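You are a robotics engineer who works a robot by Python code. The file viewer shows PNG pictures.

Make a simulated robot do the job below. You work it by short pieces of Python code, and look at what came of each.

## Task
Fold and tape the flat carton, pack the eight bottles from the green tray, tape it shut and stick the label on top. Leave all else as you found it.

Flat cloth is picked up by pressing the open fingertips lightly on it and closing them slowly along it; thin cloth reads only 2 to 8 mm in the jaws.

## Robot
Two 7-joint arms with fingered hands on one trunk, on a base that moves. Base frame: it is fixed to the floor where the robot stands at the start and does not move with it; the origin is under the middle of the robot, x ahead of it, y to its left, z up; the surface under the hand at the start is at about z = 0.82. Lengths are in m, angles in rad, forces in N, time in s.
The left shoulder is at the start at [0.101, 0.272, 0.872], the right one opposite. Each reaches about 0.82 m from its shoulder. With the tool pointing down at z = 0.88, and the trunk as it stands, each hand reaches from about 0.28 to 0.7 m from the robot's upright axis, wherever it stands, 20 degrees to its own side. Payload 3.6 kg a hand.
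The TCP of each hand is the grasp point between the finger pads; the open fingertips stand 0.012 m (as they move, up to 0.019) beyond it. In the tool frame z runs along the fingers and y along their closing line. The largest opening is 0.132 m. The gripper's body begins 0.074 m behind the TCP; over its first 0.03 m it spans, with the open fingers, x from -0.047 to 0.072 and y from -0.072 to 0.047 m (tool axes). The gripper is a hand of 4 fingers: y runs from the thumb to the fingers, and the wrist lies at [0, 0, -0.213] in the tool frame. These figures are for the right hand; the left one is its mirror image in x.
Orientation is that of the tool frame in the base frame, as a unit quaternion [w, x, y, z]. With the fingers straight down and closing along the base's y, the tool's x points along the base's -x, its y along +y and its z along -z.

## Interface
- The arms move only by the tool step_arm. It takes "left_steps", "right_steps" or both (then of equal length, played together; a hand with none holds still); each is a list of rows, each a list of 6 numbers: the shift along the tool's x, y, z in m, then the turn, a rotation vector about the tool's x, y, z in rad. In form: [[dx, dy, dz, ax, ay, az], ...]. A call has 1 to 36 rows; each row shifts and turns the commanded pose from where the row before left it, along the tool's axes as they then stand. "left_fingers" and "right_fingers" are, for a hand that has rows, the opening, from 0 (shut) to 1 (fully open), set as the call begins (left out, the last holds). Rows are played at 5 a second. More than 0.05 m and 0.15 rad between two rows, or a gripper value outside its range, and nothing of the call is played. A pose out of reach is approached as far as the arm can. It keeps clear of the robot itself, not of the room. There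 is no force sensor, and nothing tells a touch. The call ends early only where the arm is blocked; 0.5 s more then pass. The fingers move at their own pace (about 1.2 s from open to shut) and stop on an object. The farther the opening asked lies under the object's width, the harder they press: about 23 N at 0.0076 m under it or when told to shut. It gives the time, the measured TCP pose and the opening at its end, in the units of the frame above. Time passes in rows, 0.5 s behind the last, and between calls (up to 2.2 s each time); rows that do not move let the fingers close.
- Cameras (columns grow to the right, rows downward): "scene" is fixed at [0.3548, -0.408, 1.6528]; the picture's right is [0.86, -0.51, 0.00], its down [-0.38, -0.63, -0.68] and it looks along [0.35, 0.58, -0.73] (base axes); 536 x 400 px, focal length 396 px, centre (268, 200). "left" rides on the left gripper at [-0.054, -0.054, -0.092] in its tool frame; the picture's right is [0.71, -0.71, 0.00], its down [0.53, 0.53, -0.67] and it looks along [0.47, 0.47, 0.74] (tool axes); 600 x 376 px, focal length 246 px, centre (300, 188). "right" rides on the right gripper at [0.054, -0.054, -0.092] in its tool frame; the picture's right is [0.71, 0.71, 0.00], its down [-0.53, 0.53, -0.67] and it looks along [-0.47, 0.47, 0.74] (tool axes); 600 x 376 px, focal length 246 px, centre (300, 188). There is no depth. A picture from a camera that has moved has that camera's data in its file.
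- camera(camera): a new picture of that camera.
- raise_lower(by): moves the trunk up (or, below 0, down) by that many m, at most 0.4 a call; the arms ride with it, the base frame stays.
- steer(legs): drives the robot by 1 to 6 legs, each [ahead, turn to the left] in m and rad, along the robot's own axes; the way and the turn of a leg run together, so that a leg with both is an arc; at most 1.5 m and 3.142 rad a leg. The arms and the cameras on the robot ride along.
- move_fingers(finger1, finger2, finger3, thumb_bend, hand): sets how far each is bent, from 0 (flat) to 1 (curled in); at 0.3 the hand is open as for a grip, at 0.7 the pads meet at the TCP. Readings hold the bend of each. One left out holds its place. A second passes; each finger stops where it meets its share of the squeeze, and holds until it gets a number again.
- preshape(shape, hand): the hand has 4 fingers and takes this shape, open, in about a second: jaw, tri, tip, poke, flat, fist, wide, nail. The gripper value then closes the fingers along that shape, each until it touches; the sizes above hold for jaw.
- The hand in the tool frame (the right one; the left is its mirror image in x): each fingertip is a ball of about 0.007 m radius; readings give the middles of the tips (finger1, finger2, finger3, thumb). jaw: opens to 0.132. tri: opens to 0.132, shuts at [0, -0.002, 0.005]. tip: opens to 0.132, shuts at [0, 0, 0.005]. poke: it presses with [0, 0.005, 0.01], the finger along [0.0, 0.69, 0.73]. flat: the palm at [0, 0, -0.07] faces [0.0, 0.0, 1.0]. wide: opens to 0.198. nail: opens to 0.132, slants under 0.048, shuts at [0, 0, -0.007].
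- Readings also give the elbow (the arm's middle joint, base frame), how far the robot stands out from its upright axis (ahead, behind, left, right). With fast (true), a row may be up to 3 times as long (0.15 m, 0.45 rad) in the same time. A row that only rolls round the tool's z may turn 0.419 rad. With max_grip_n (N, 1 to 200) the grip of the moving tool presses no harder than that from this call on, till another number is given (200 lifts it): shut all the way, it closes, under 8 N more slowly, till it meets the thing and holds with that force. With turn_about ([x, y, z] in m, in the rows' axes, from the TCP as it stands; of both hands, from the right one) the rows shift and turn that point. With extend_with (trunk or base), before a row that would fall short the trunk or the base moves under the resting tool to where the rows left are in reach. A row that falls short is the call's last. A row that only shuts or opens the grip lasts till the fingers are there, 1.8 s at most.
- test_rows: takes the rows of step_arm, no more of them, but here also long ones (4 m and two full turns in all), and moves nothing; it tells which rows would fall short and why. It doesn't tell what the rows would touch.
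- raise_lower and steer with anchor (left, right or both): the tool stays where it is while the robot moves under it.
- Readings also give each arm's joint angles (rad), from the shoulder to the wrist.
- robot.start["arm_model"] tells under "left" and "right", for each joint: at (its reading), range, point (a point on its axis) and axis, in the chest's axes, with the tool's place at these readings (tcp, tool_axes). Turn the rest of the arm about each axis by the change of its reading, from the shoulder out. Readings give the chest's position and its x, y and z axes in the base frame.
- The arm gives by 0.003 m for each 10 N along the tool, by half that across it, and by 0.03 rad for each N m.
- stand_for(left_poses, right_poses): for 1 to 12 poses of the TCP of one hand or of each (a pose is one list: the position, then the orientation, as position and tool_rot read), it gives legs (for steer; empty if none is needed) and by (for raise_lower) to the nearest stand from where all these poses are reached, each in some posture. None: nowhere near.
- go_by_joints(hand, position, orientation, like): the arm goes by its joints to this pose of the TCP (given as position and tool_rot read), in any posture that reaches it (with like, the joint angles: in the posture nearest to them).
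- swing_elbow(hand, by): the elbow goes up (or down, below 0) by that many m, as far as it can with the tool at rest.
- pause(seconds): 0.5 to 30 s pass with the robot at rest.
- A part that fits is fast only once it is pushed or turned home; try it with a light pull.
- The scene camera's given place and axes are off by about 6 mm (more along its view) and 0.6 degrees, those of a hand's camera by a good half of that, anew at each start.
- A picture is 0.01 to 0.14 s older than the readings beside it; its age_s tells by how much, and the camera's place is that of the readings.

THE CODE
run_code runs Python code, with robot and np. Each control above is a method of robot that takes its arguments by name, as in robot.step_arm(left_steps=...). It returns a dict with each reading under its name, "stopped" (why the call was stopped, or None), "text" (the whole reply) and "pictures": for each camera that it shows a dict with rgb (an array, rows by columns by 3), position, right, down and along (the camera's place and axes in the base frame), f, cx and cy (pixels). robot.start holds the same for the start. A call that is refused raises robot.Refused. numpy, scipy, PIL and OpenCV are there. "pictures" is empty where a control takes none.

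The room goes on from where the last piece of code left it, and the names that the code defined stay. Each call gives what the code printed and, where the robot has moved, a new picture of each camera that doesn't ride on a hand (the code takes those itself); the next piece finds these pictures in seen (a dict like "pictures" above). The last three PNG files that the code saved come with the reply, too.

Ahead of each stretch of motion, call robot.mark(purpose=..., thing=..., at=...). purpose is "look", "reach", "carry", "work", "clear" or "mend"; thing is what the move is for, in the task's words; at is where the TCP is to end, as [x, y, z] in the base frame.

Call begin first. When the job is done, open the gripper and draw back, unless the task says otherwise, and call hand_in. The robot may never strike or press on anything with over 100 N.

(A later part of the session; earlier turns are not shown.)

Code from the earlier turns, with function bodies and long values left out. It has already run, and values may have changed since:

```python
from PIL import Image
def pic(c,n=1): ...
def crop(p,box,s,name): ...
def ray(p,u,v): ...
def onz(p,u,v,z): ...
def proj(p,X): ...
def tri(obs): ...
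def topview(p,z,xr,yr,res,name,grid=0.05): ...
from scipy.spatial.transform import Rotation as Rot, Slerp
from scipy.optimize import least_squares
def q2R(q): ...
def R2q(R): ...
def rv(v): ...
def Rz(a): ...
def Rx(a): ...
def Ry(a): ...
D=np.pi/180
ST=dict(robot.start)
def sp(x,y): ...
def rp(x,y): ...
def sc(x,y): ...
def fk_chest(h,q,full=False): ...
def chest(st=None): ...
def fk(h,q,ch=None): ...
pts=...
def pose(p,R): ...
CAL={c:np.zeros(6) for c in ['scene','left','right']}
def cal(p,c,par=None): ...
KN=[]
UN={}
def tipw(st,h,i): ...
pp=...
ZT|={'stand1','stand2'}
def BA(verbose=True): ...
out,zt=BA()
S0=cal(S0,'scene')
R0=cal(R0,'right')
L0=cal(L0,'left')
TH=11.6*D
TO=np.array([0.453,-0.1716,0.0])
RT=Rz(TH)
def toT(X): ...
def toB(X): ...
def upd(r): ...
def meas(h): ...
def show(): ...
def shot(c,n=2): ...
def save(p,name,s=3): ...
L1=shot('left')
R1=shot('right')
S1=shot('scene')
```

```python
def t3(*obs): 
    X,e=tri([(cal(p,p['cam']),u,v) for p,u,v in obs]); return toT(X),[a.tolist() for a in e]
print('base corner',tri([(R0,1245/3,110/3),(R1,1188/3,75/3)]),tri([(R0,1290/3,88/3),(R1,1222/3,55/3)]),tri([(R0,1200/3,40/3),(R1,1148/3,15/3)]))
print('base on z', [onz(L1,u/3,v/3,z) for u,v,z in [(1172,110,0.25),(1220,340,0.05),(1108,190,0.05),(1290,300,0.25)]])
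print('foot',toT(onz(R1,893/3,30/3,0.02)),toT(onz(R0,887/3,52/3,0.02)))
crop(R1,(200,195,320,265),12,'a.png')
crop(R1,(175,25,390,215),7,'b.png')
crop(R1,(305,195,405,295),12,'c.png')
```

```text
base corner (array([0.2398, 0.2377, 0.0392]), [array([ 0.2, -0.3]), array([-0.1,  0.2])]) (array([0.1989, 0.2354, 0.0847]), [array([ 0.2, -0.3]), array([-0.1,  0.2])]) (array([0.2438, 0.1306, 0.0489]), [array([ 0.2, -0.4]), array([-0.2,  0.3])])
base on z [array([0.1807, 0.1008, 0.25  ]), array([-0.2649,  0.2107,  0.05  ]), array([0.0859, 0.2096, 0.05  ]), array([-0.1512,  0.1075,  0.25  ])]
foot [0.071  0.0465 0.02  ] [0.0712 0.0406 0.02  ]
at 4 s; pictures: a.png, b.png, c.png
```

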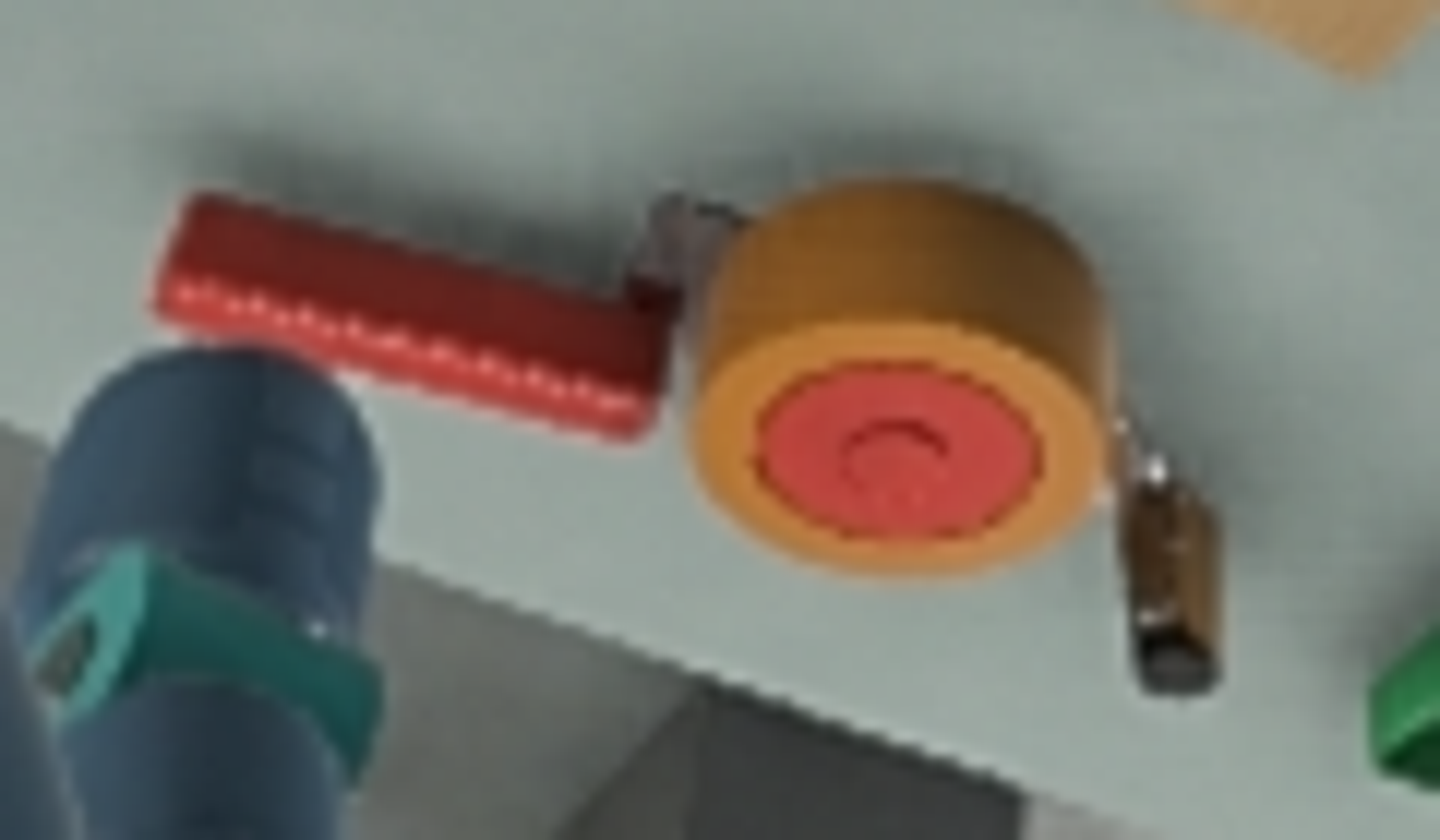

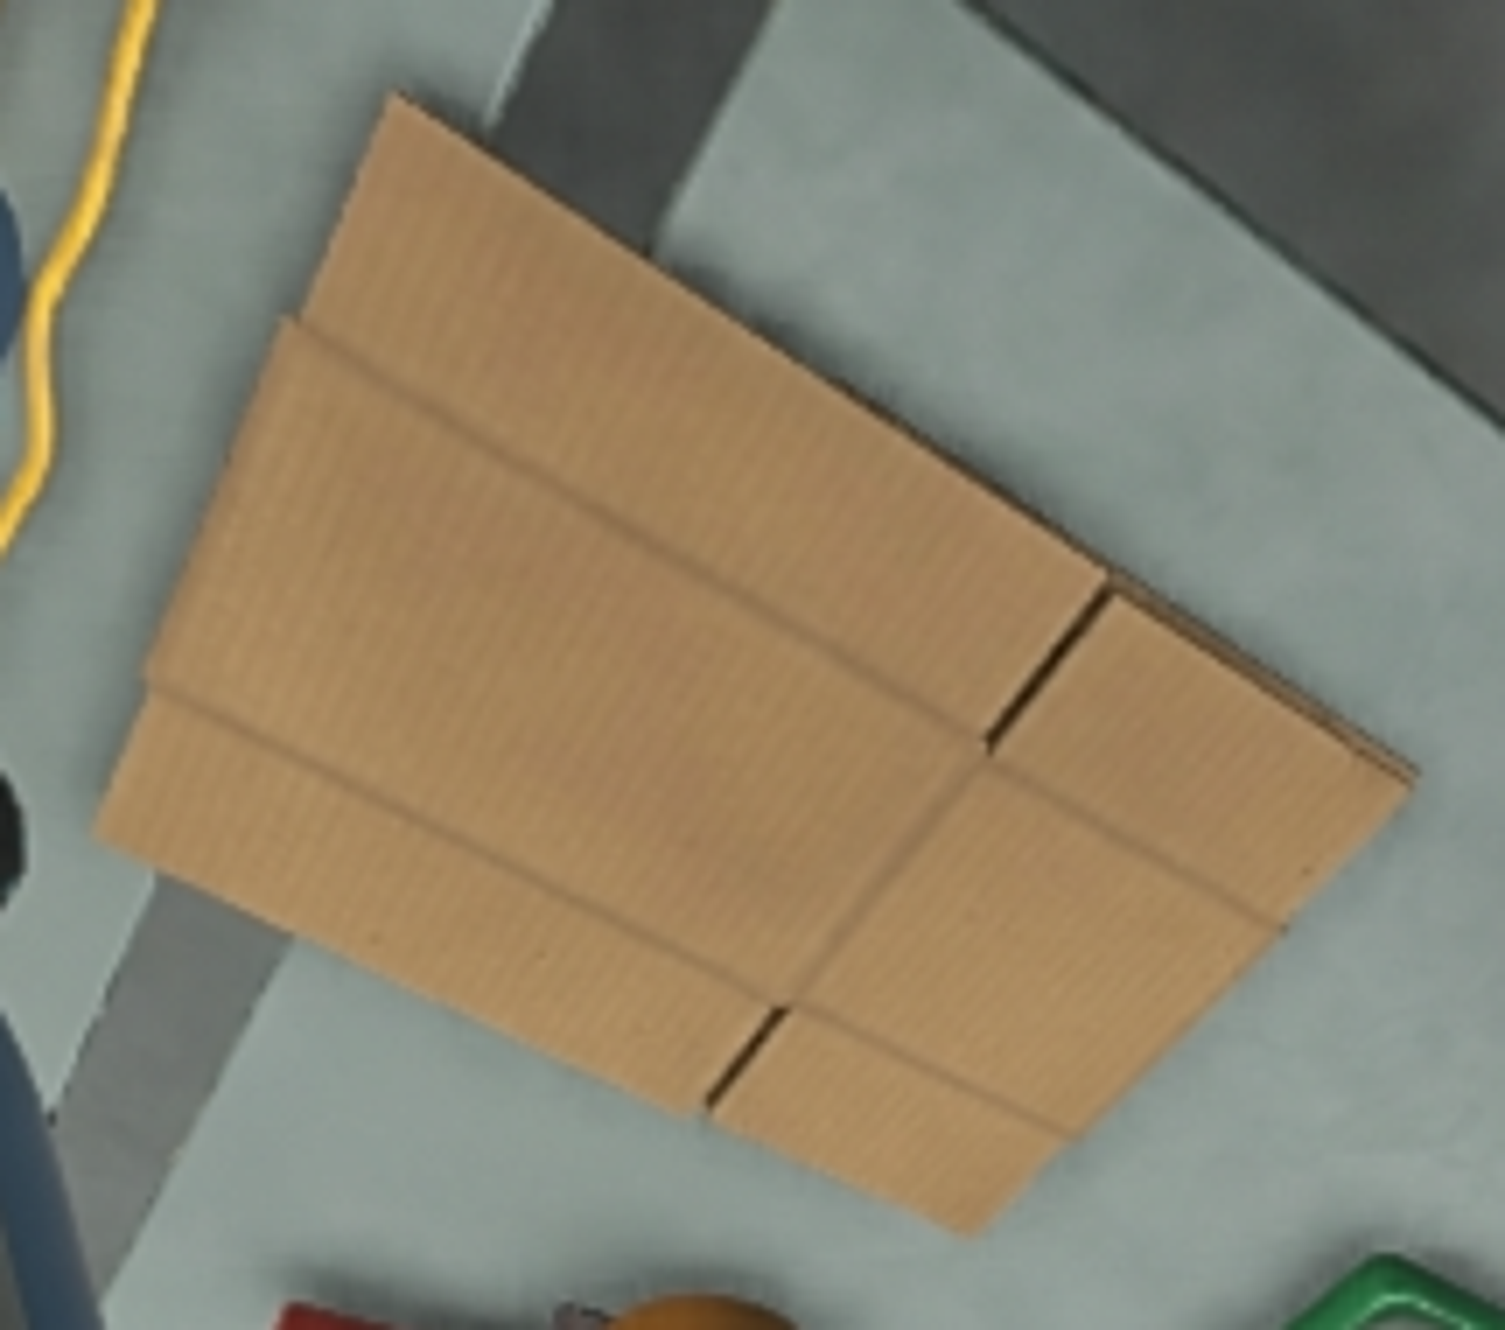

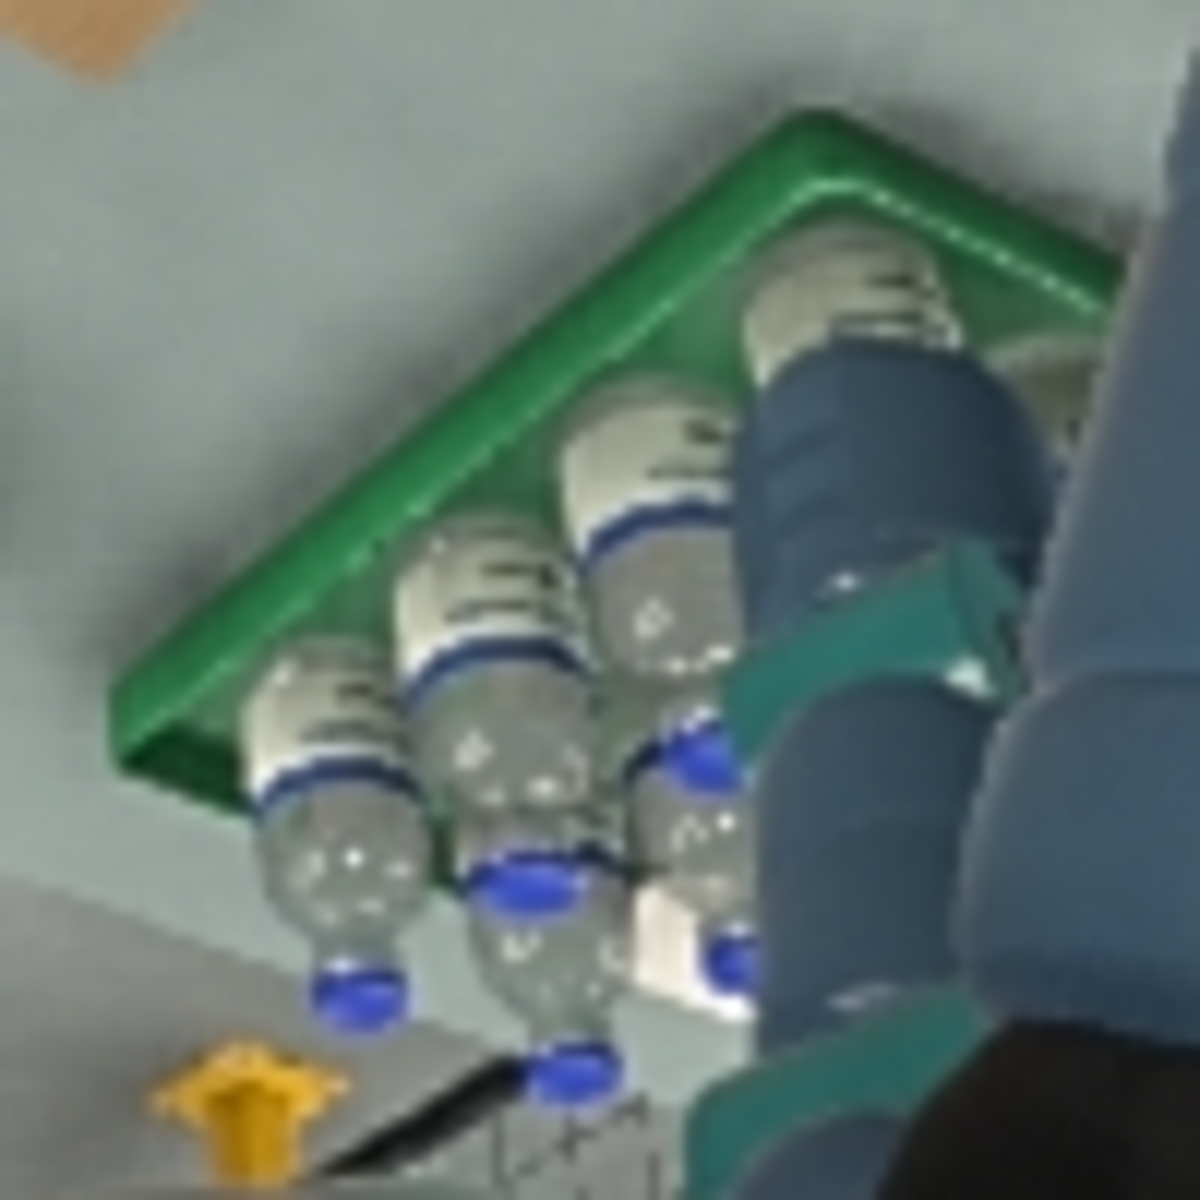

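```python
def r1b(x,y): return (175+x/7,25+y/7)
def r1g(x,y): return (200+x/12,195+y/12)
def r1c(x,y): return (305+x/12,195+y/12)
def sg(x,y): return (280+x/10,145+y/10)
UN['farleft'].append((R1,*r1b(975,1241),.6)); UN['Afar'].append((R1,*r1b(1078,1140),.6)); UN['Bfar'].append((R1,*r1b(786,1004),.6)); UN['Bfartip'].append((R1,*r1b(707,1108),.6)); UN['nearright'].append((R1,*r1b(394,95),.6))
UN['Cfar']=[(S0,*sp(1088,830),.6),(R1,*r1b(143,682),.6)]
UN['Cnear']=[(S0,*sp(810,1128),.6),(R1,*r1b(283,314),.6)]
UN['farright']=[(S0,*sp(1211,692),.6),(R1,*r1b(92,834),.6)]
UN['Bnear']=[(R0,*rp(977,838),.6),(R1,*r1b(987,753),.6)]
UN['stand1'].append((L1,840/3,405/3,.6)); UN['stand2'].append((L1,706/3,329/3,.6))
UN['lab1'].append((L1,856/3,510/3,.6)); UN['lab2'].append((L1,811/3,567/3,.6))
UN['lab3']=[(S0,*sc(385,520),.6),(L1,724/3,443/3,.6)]; UN['lab4']=[(S0,*sc(305,443),.6),(L1,686/3,506/3,.6)]
UN['corner']=[(R0,865/3,122/3,.8),(R1,882/3,35/3,.8)]; ZT.add('corner')
UN['roller']=[(S0,*sg(243,153),.6),(R1,*r1g(1178,674),.6)]
UN['hub']=[(S0,*sg(440,418),.6),(R1,*r1g(895,467),.6)]
UN['blade']=[(S0,290+432/28,150+462/28,.6),(R1,*r1g(1150,618),.8)]
UN['plate']=[(S0,*sg(618,695),.6),(R1,*r1g(660,200),.8)]
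UN['hend']=[(S0,*sg(1095,695),1),(R1,*r1g(162,305),1)]
UN['hbeg']=[(S0,*sg(675,490),1),(R1,*r1g(640,425),1)]
UN['b_r4']=[(S0,*sc(1361,163),.6),(R1,*r1c(360,1005),.6)]
UN['b_l4']=[(S0,*sc(1241,86),.6),(R1,*r1c(575,1082),.6)]
UN['b_r3']=[(S0,*sc(1235,234),.6),(R1,*r1c(530,892),.6)]
UN['b_r1']=[(S0,*sc(955,389),.6),(L1,408/3,62/3,.6)]
UN['b_l1']=[(S0,*sc(837,297),.6),(L1,200/3,136/3,.6)]
KN.append((S1,768/3,920/3,tipw(ST,'right',3),1.3)); KN.append((S1,833/3,703/3,tipw(ST,'right',2),1.3)); KN.append((S1,331/3,368/3,tipw(ST,'left',2),1.))
out,zt=BA()
for k in out: print(k,toT(out[k]))
```

```text
cost 78.56151571452943 zt 0.820171196319094
{'scene': array([ 0.0037,  0.0083, -0.0005,  0.0025, -0.0019,  0.0041]), 'left': array([ 0.0017,  0.0041,  0.0022, -0.0013, -0.0017,  0.0047]), 'right': array([ 0.0036, -0.0054, -0.0006,  0.0015,  0.0013, -0.0012])}
kn [-0.   0.8] kn [ 0.6 -0.1] kn [1.  0.1] kn [-1.1  0.2] kn [-0.6 -1.4] kn [1.1 0.3] kn [-0.6  0.2] kn [ 0.  -0.4] 
farleft [0.7488 0.1967 0.8261] [[0.0, -0.1], [0.3, 0.0], [-0.4, -0.1]]
Afar [0.6807 0.1853 0.8242] [[-0.0, -0.1], [0.3, -0.0], [-0.5, -0.0]]
Bfar [0.7095 0.0503 0.8329] [[-0.0, 0.2], [0.1, -0.0], [-0.2, 0.2]]
Bfartip [0.7721 0.0654 0.8323] [[-0.1, 0.6], [0.1, -0.1], [-0.2, 0.9]]
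nearright [ 0.5615 -0.226   0.8355] [[0.2, 0.1], [0.0, 0.2], [0.2, -0.3]]
stand1 [0.3893 0.4345 0.8202] [[0.1, 0.1], [0.1, 0.2], [-0.0, -0.2], [-0.3, -0.1]]
stand2 [0.4923 0.4555 0.8202] [[-0.7, 0.5], [-0.1, -0.3], [0.1, 0.3], [-0.0, 0.1]]
lab1 [0.351  0.4539 0.8927] [[-0.6, -0.3], [0.2, 0.7], [-0.5, -0.4], [-0.1, -0.4]]
lab2 [0.3381 0.5165 0.8913] [[-0.3, 0.1], [-0.5, -0.3], [0.5, 0.3], [0.2, -0.8]]
Cfar [ 0.7579 -0.1887  0.8378] [[0.1, -0.2], [0.0, -0.2]]
Cnear [ 0.6276 -0.2173  0.8391] [[0.1, -0.2], [0.1, -0.2]]
farright [ 0.8257 -0.172   0.8339] [[0.0, -0.1], [-0.0, -0.1]]
Bnear [0.5831 0.0254 0.8339] [[0.1, -0.0], [-0.1, 0.0]]
lab3 [0.4499 0.4702 0.8995] [[-0.0, -0.0], [-0.0, -0.0]]
lab4 [0.4373 0.532  0.8976] [[0.4, 0.2], [0.0, 0.3]]
corner [ 0.4526 -0.1728  0.8202] [[0.1, 0.5], [-0.1, -0.9]]
roller [0.9161 0.2963 0.8722] [[0.0, 0.1], [0.1, 0.0]]
hub [0.8955 0.1727 0.8783] [[-0.1, -0.1], [-0.1, -0.1]]
blade [0.9049 0.2742 0.8699] [[0.0, 0.0], [0.0, 0.0]]
plate [0.9076 0.0974 0.828 ] [[0.0, 0.1], [0.1, 0.2]]
hend [0.9916 0.0111 0.8647] [[-0.0, -0.1], [-0.1, -0.1]]
hbeg [0.9421 0.1247 0.8668] [[0.1, 0.1], [0.1, 0.1]]
b_r4 [0.8802 0.4381 0.9307] [[-0.0, -0.0], [-0.0, -0.0]]
b_l4 [0.8624 0.5132 0.9325] [[-0.2, -0.1], [-0.2, -0.0]]
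b_r3 [0.8079 0.4219 0.9314] [[-0.1, -0.0], [-0.1, -0.0]]
b_r1 [0.6622 0.389  0.9337] [[-0.1, 0.0], [-0.0, -0.0]]
b_l1 [0.7664 0.565  0.8189] [[25.6, -0.7], [0.3, 0.2]]
farleft [0.3638 0.3013 0.8261]
Afar [0.2948 0.3039 0.8242]
Bfar [0.2959 0.1658 0.8329]
Bfartip [0.3603 0.168  0.8323]
nearright [ 0.0953 -0.0751  0.8355]
stand1 [0.0595 0.6065 0.8202]
stand2 [0.1646 0.6064 0.8202]
lab1 [0.0259 0.6333 0.8927]
lab2 [0.0258 0.6971 0.8913]
Cfar [ 0.2952 -0.078   0.8378]
Cnear [ 0.1618 -0.0798  0.8391]
farright [ 0.365  -0.0754  0.8339]
Bnear [0.167  0.1668 0.8339]
lab3 [0.126  0.6293 0.8995]
lab4 [0.126  0.6924 0.8976]
corner [-0.0006 -0.0011  0.8202]
roller [0.5478 0.3652 0.8722]
hub [0.5027 0.2483 0.8783]
blade [0.5323 0.3458 0.8699]
plate [0.4994 0.1721 0.828 ]
hend [0.5643 0.0706 0.8647]
hbeg [0.5387 0.1919 0.8668]
b_r4 [0.541  0.5113 0.9307]
b_l4 [0.5387 0.5885 0.9325]
b_r3 [0.467  0.5101 0.9314]
b_r1 [0.3177 0.5071 0.9337]
b_l1 [0.4552 0.6586 0.8189]
at 4 s; pictures: none, as the robot has not moved
```

```python
del UN['b_l1']
out,zt=BA(False); print(zt,CAL)
for k in ['Afar','Bfar','Cfar','Cnear','Bnear','corner']: print(k,toT(out[k]))
print([toT(onz(cal(L1,'left'),u/3,v/3,0.932)) for u,v in [(408,62),(200,136)]])
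def unit(v): v=np.asarray(v,float); return v/np.linalg.norm(v)
def ori(h,z,c):
    z=unit(z); c=np.asarray(c,float); c=unit(c-z*(c@z)); e=np.cross(z,c)
    if h=='right': x=(c+e)/2**.5; y=(e-c)/2**.5
    else: x=(e-c)/2**.5; y=(-c-e)/2**.5
    return np.stack([x,y,z],1)
def oriy(z,y):
    z=unit(z); y=np.asarray(y,float); y=unit(y-z*(y@z)); return np.stack([np.cross(y,z),y,z],1)
CMD={}
def sync(*hs):
    for h in hs or ['left','right']: CMD[h]=meas(h)
def logR(R): return Rot.from_matrix(R).as_rotvec()
def seg(a,b,n,ease=False):
    w=logR(a[1].T@b[1]); o=[]
    for i in range(1,n+1):
        s=i/n
        if ease: s=0.5*s+0.5*(0.5-0.5*np.cos(np.pi*s))
        o.append((a[0]+(np.asarray(b[0],float)-a[0])*s,a[1]@rv(w*s)))
    return o
def nsteps(a,b,v=0.035,w=0.11):
    return max(1,int(np.ceil(np.linalg.norm(np.asarray(b[0])-a[0])/v-1e-6)),int(np.ceil(np.linalg.norm(logR(a[1].T@b[1]))/w-1e-6)))
def path(wps,v=0.035,w=0.11,ease=True,start=None):
    # wps: dict hand -> list of poses (equal count); returns dict hand -> dense list
    cur={h:(start or CMD)[h] for h in wps}; o={h:[] for h in wps}
    for i in range(len(next(iter(wps.values())))):
        vi=v[i] if isinstance(v,(list,tuple)) else v
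        tg={h:(cur[h] if wps[h][i] is None else (np.asarray(wps[h][i][0],float),wps[h][i][1])) for h in wps}
        n=max(nsteps(cur[h],tg[h],vi,w) for h in wps)
        for h in wps: o[h]+=seg(cur[h],tg[h],n,ease); cur[h]=tg[h]
    return o
def rows_of(a,ps):
    r=[]
    for b in ps:
        r.append([float(x) for x in np.concatenate([a[1].T@(b[0]-a[0]),logR(a[1].T@b[1])])]); a=b
    return r
def test(P,quiet=False):
    n=len(next(iter(P.values()))); idx=list(range(n)) if n<=36 else sorted(set(np.linspace(0,n-1,36).round().astype(int)))
    r=robot.test_rows(**{h+'_steps':rows_of(CMD[h],[P[h][i] for i in idx]) for h in P})
    ok='fall short' not in r['text']
    if not quiet or not ok: print(n,'rows;',r['text'])
    return ok
def play(P,chk=True,**kw):
    if chk and not test(P,True): raise RuntimeError('test failed')
    n=len(next(iter(P.values()))); k=int(np.ceil(n/36)); m=int(np.ceil(n/k))
    for i in range(0,n,m):
        a={h+'_steps':rows_of(CMD[h],P[h][i:i+m]) for h in P}
        r=upd(robot.step_arm(**a,**kw)); kw={k_:v_ for k_,v_ in kw.items() if not k_.endswith('_fingers')}
        for h in P: CMD[h]=P[h][i:i+m][-1]
        if r['stopped']:
            print('STOPPED',r['stopped']); print(r['text'][:600]); raise RuntimeError('stopped')
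    return r
def err():
    for h in ['left','right']:
        p,R=meas(h); print(h,'pos',p,'err mm',np.round((p-CMD[h][0])*1000,1),'rot err',np.round(logR(R@CMD[h][1].T),3),'w',ST[h+'_grip_width'],'q',np.round(ST[h+'_joint angles'],2))
def mark(purpose,thing,atT): robot.mark(purpose=purpose,thing=thing,at=[round(float(x),4) for x in toB(atT)])
def baseT(): return toT(list(ST['robot x, y, heading'][:2])+[0])[:2],ST['robot x, y, heading'][2]-TH
b,hd=baseT(); d=np.array([-0.19,0.365])-b; a=np.arctan2(d[1],d[0]); print(b,hd,d,a)
mark('reach','flat carton',[0.27,0.22,1.26])
r=upd(robot.steer(legs=[[0,float(a-hd)],[float(np.linalg.norm(d)),0],[0,float(-a)]])); show(); sync()
L2=shot('left');R2=shot('right')
save(L2,'a.png');save(R2,'b.png')
```

```text
0.8201345262485014 {'scene': array([ 0.003 ,  0.0069,  0.0002,  0.0034, -0.0022,  0.0054]), 'left': array([ 0.0019,  0.0017,  0.0029, -0.0003, -0.0015,  0.0041]), 'right': array([ 0.0042, -0.0052, -0.0002,  0.0018,  0.0014, -0.0011])}
Afar [0.2941 0.3037 0.8244]
Bfar [0.2951 0.1658 0.8331]
Cfar [ 0.2941 -0.0776  0.8387]
Cnear [ 0.1611 -0.0794  0.8397]
Bnear [0.1666 0.1669 0.834 ]
corner [-0.0009 -0.0008  0.8201]
[array([0.3187, 0.5073, 0.932 ]), array([0.3909, 0.5873, 0.932 ])]
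[-0.4123  0.2609] -0.20245819323134223 [0.2223 0.1041] 0.43794518761574336
left T [0.2999 0.6483 1.2172] z [-0.0018  0.0022 -1.    ] x [-0.9993 -0.0361  0.0017] q [ 2.11  0.97 -1.38  1.09 -1.14  2.02 -0.92] w 0.1319 elbow [0.0776 0.7742 1.2952]
right T [0.2761 0.2363 1.2594] z [ 0.002  -0.0002 -1.    ] x [-0.9994 -0.0341 -0.002 ] q [ 2.28  0.76 -1.42  1.02  2.15 -2.02 -0.7 ] w 0.1319 elbow [0.0982 0.0548 1.3368]
stopped None t 9.2 base [-0.1879  0.3667  0.    ] 2.208282862652839 chest [-0.1771  0.3692  1.0941] [ 0.97   0.236 -0.051] [0.579, 0.261, 0.466, 0.394] [-0.373, 0.303]
at 9 s; pictures: scene, a.png, b.png
```

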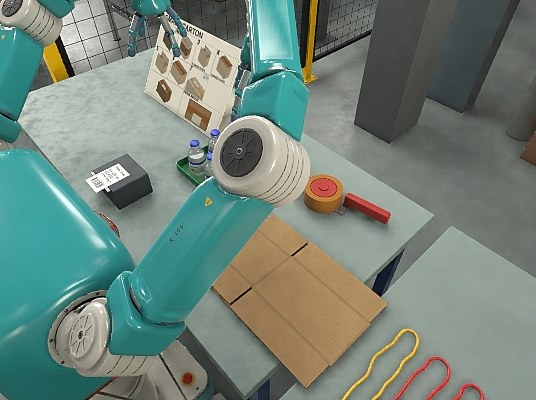

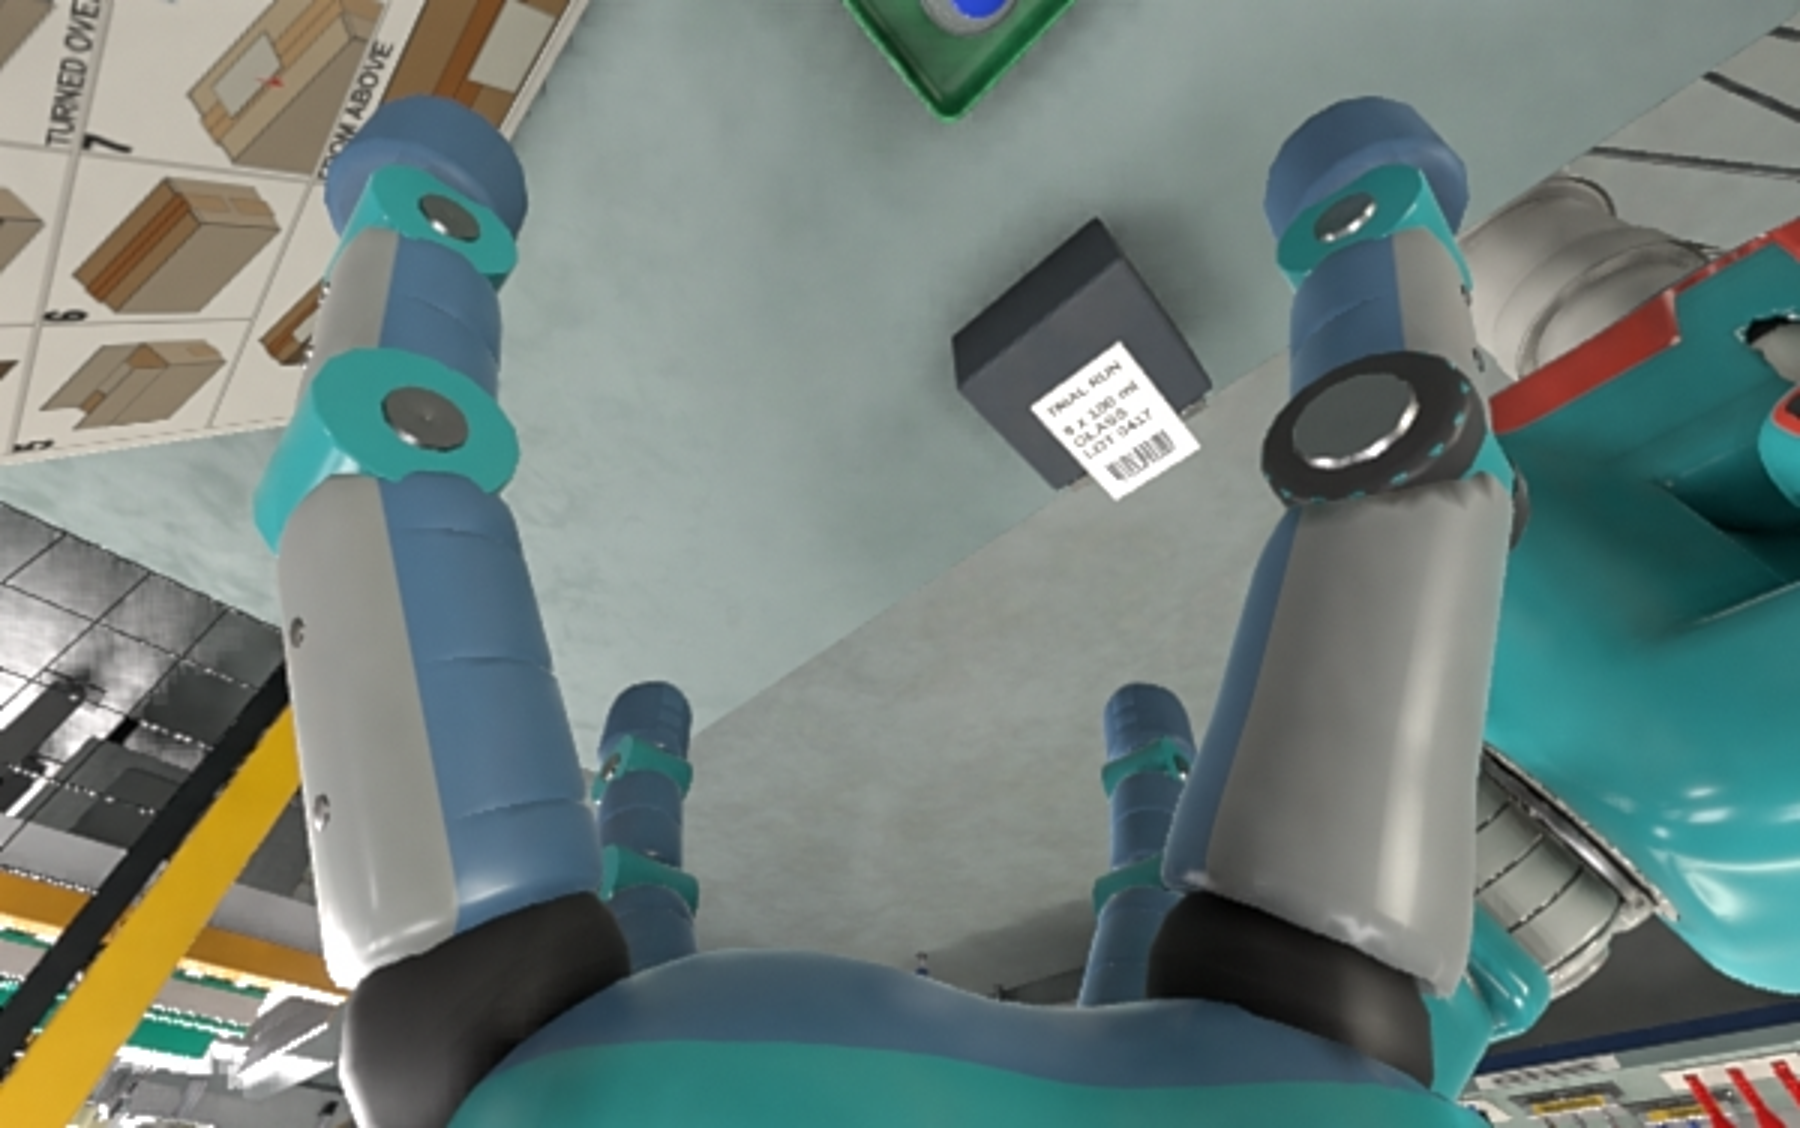

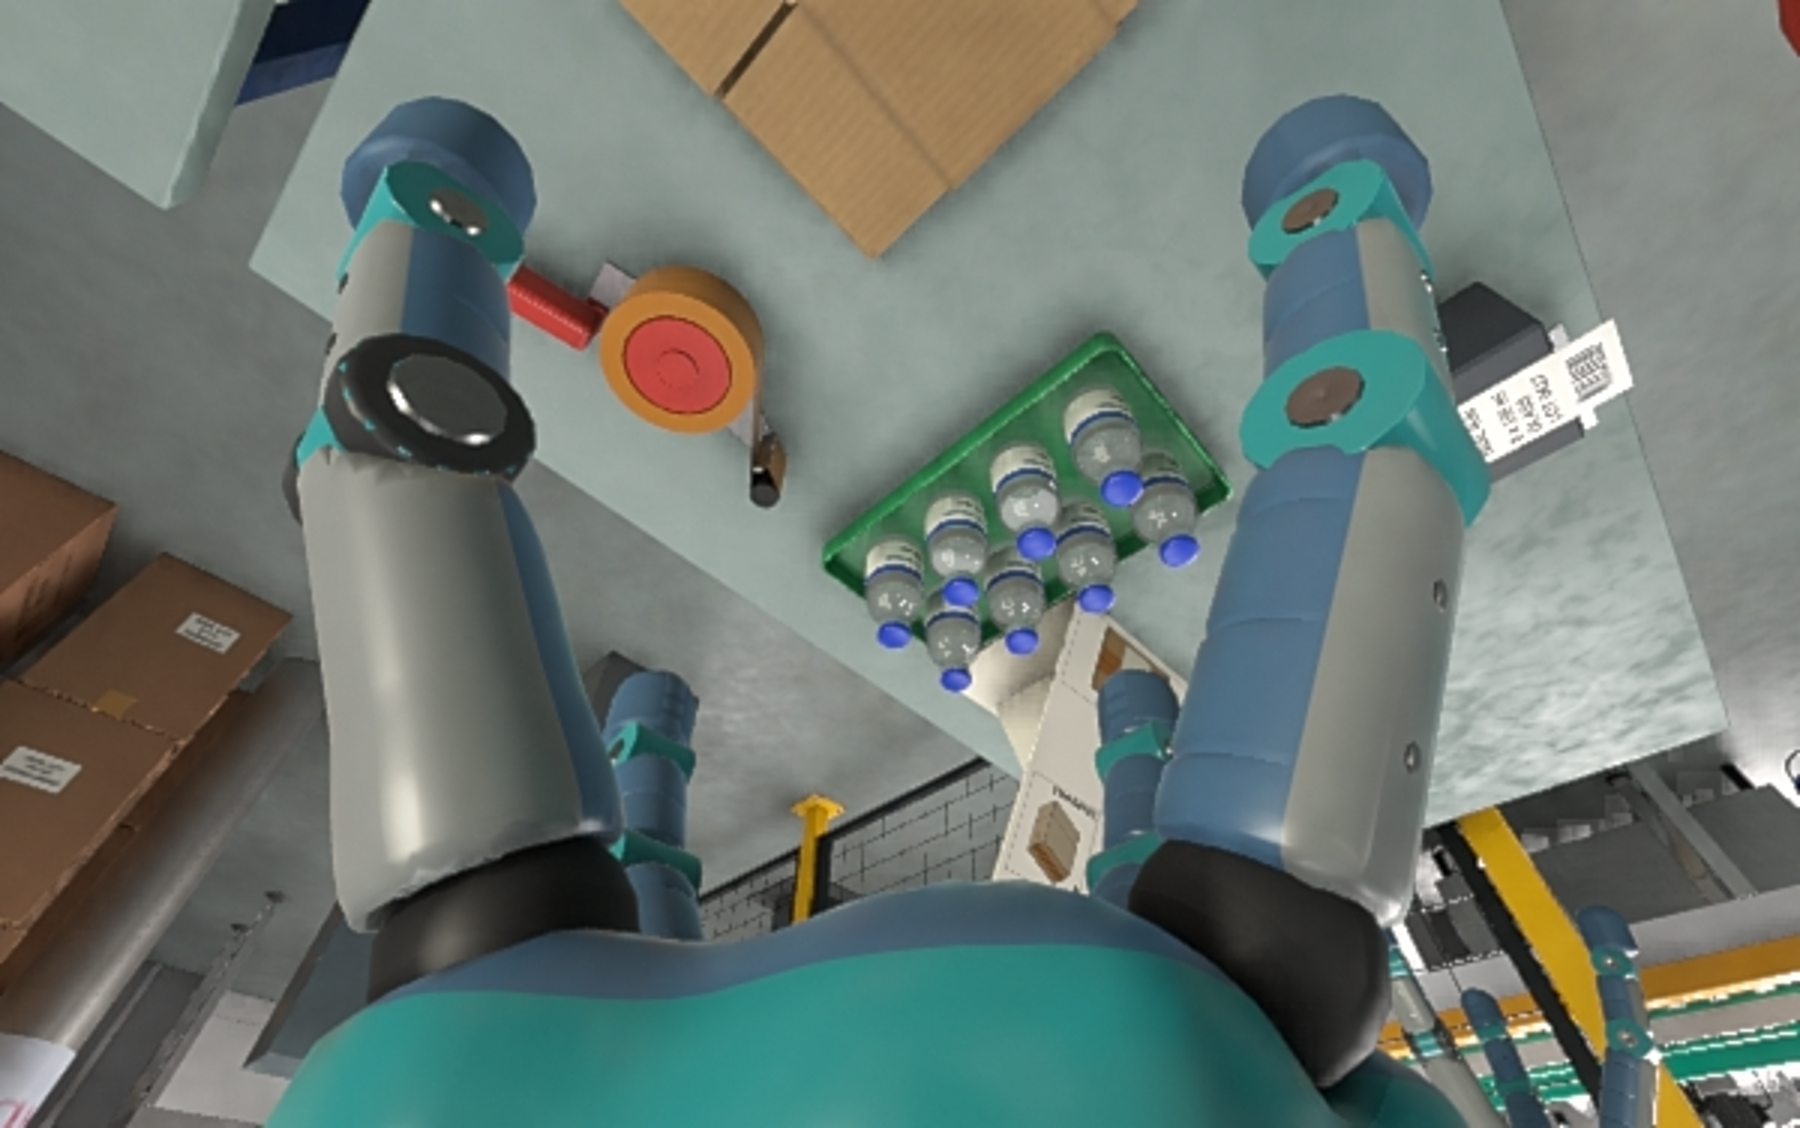

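```python
R2=shot('right',8); L2=shot('left',8)
crop(R2,(160,80,280,180),12,'a.png')
crop(R2,(235,120,275,175),24,'b.png')
im=Image.fromarray(L2['rgb']).crop((0,0,200,160)).resize((1400,1120),Image.BICUBIC).rotate(-90,expand=True); im.save('c.png')
```

```text
at 9 s; pictures: a.png, b.png, c.png
```

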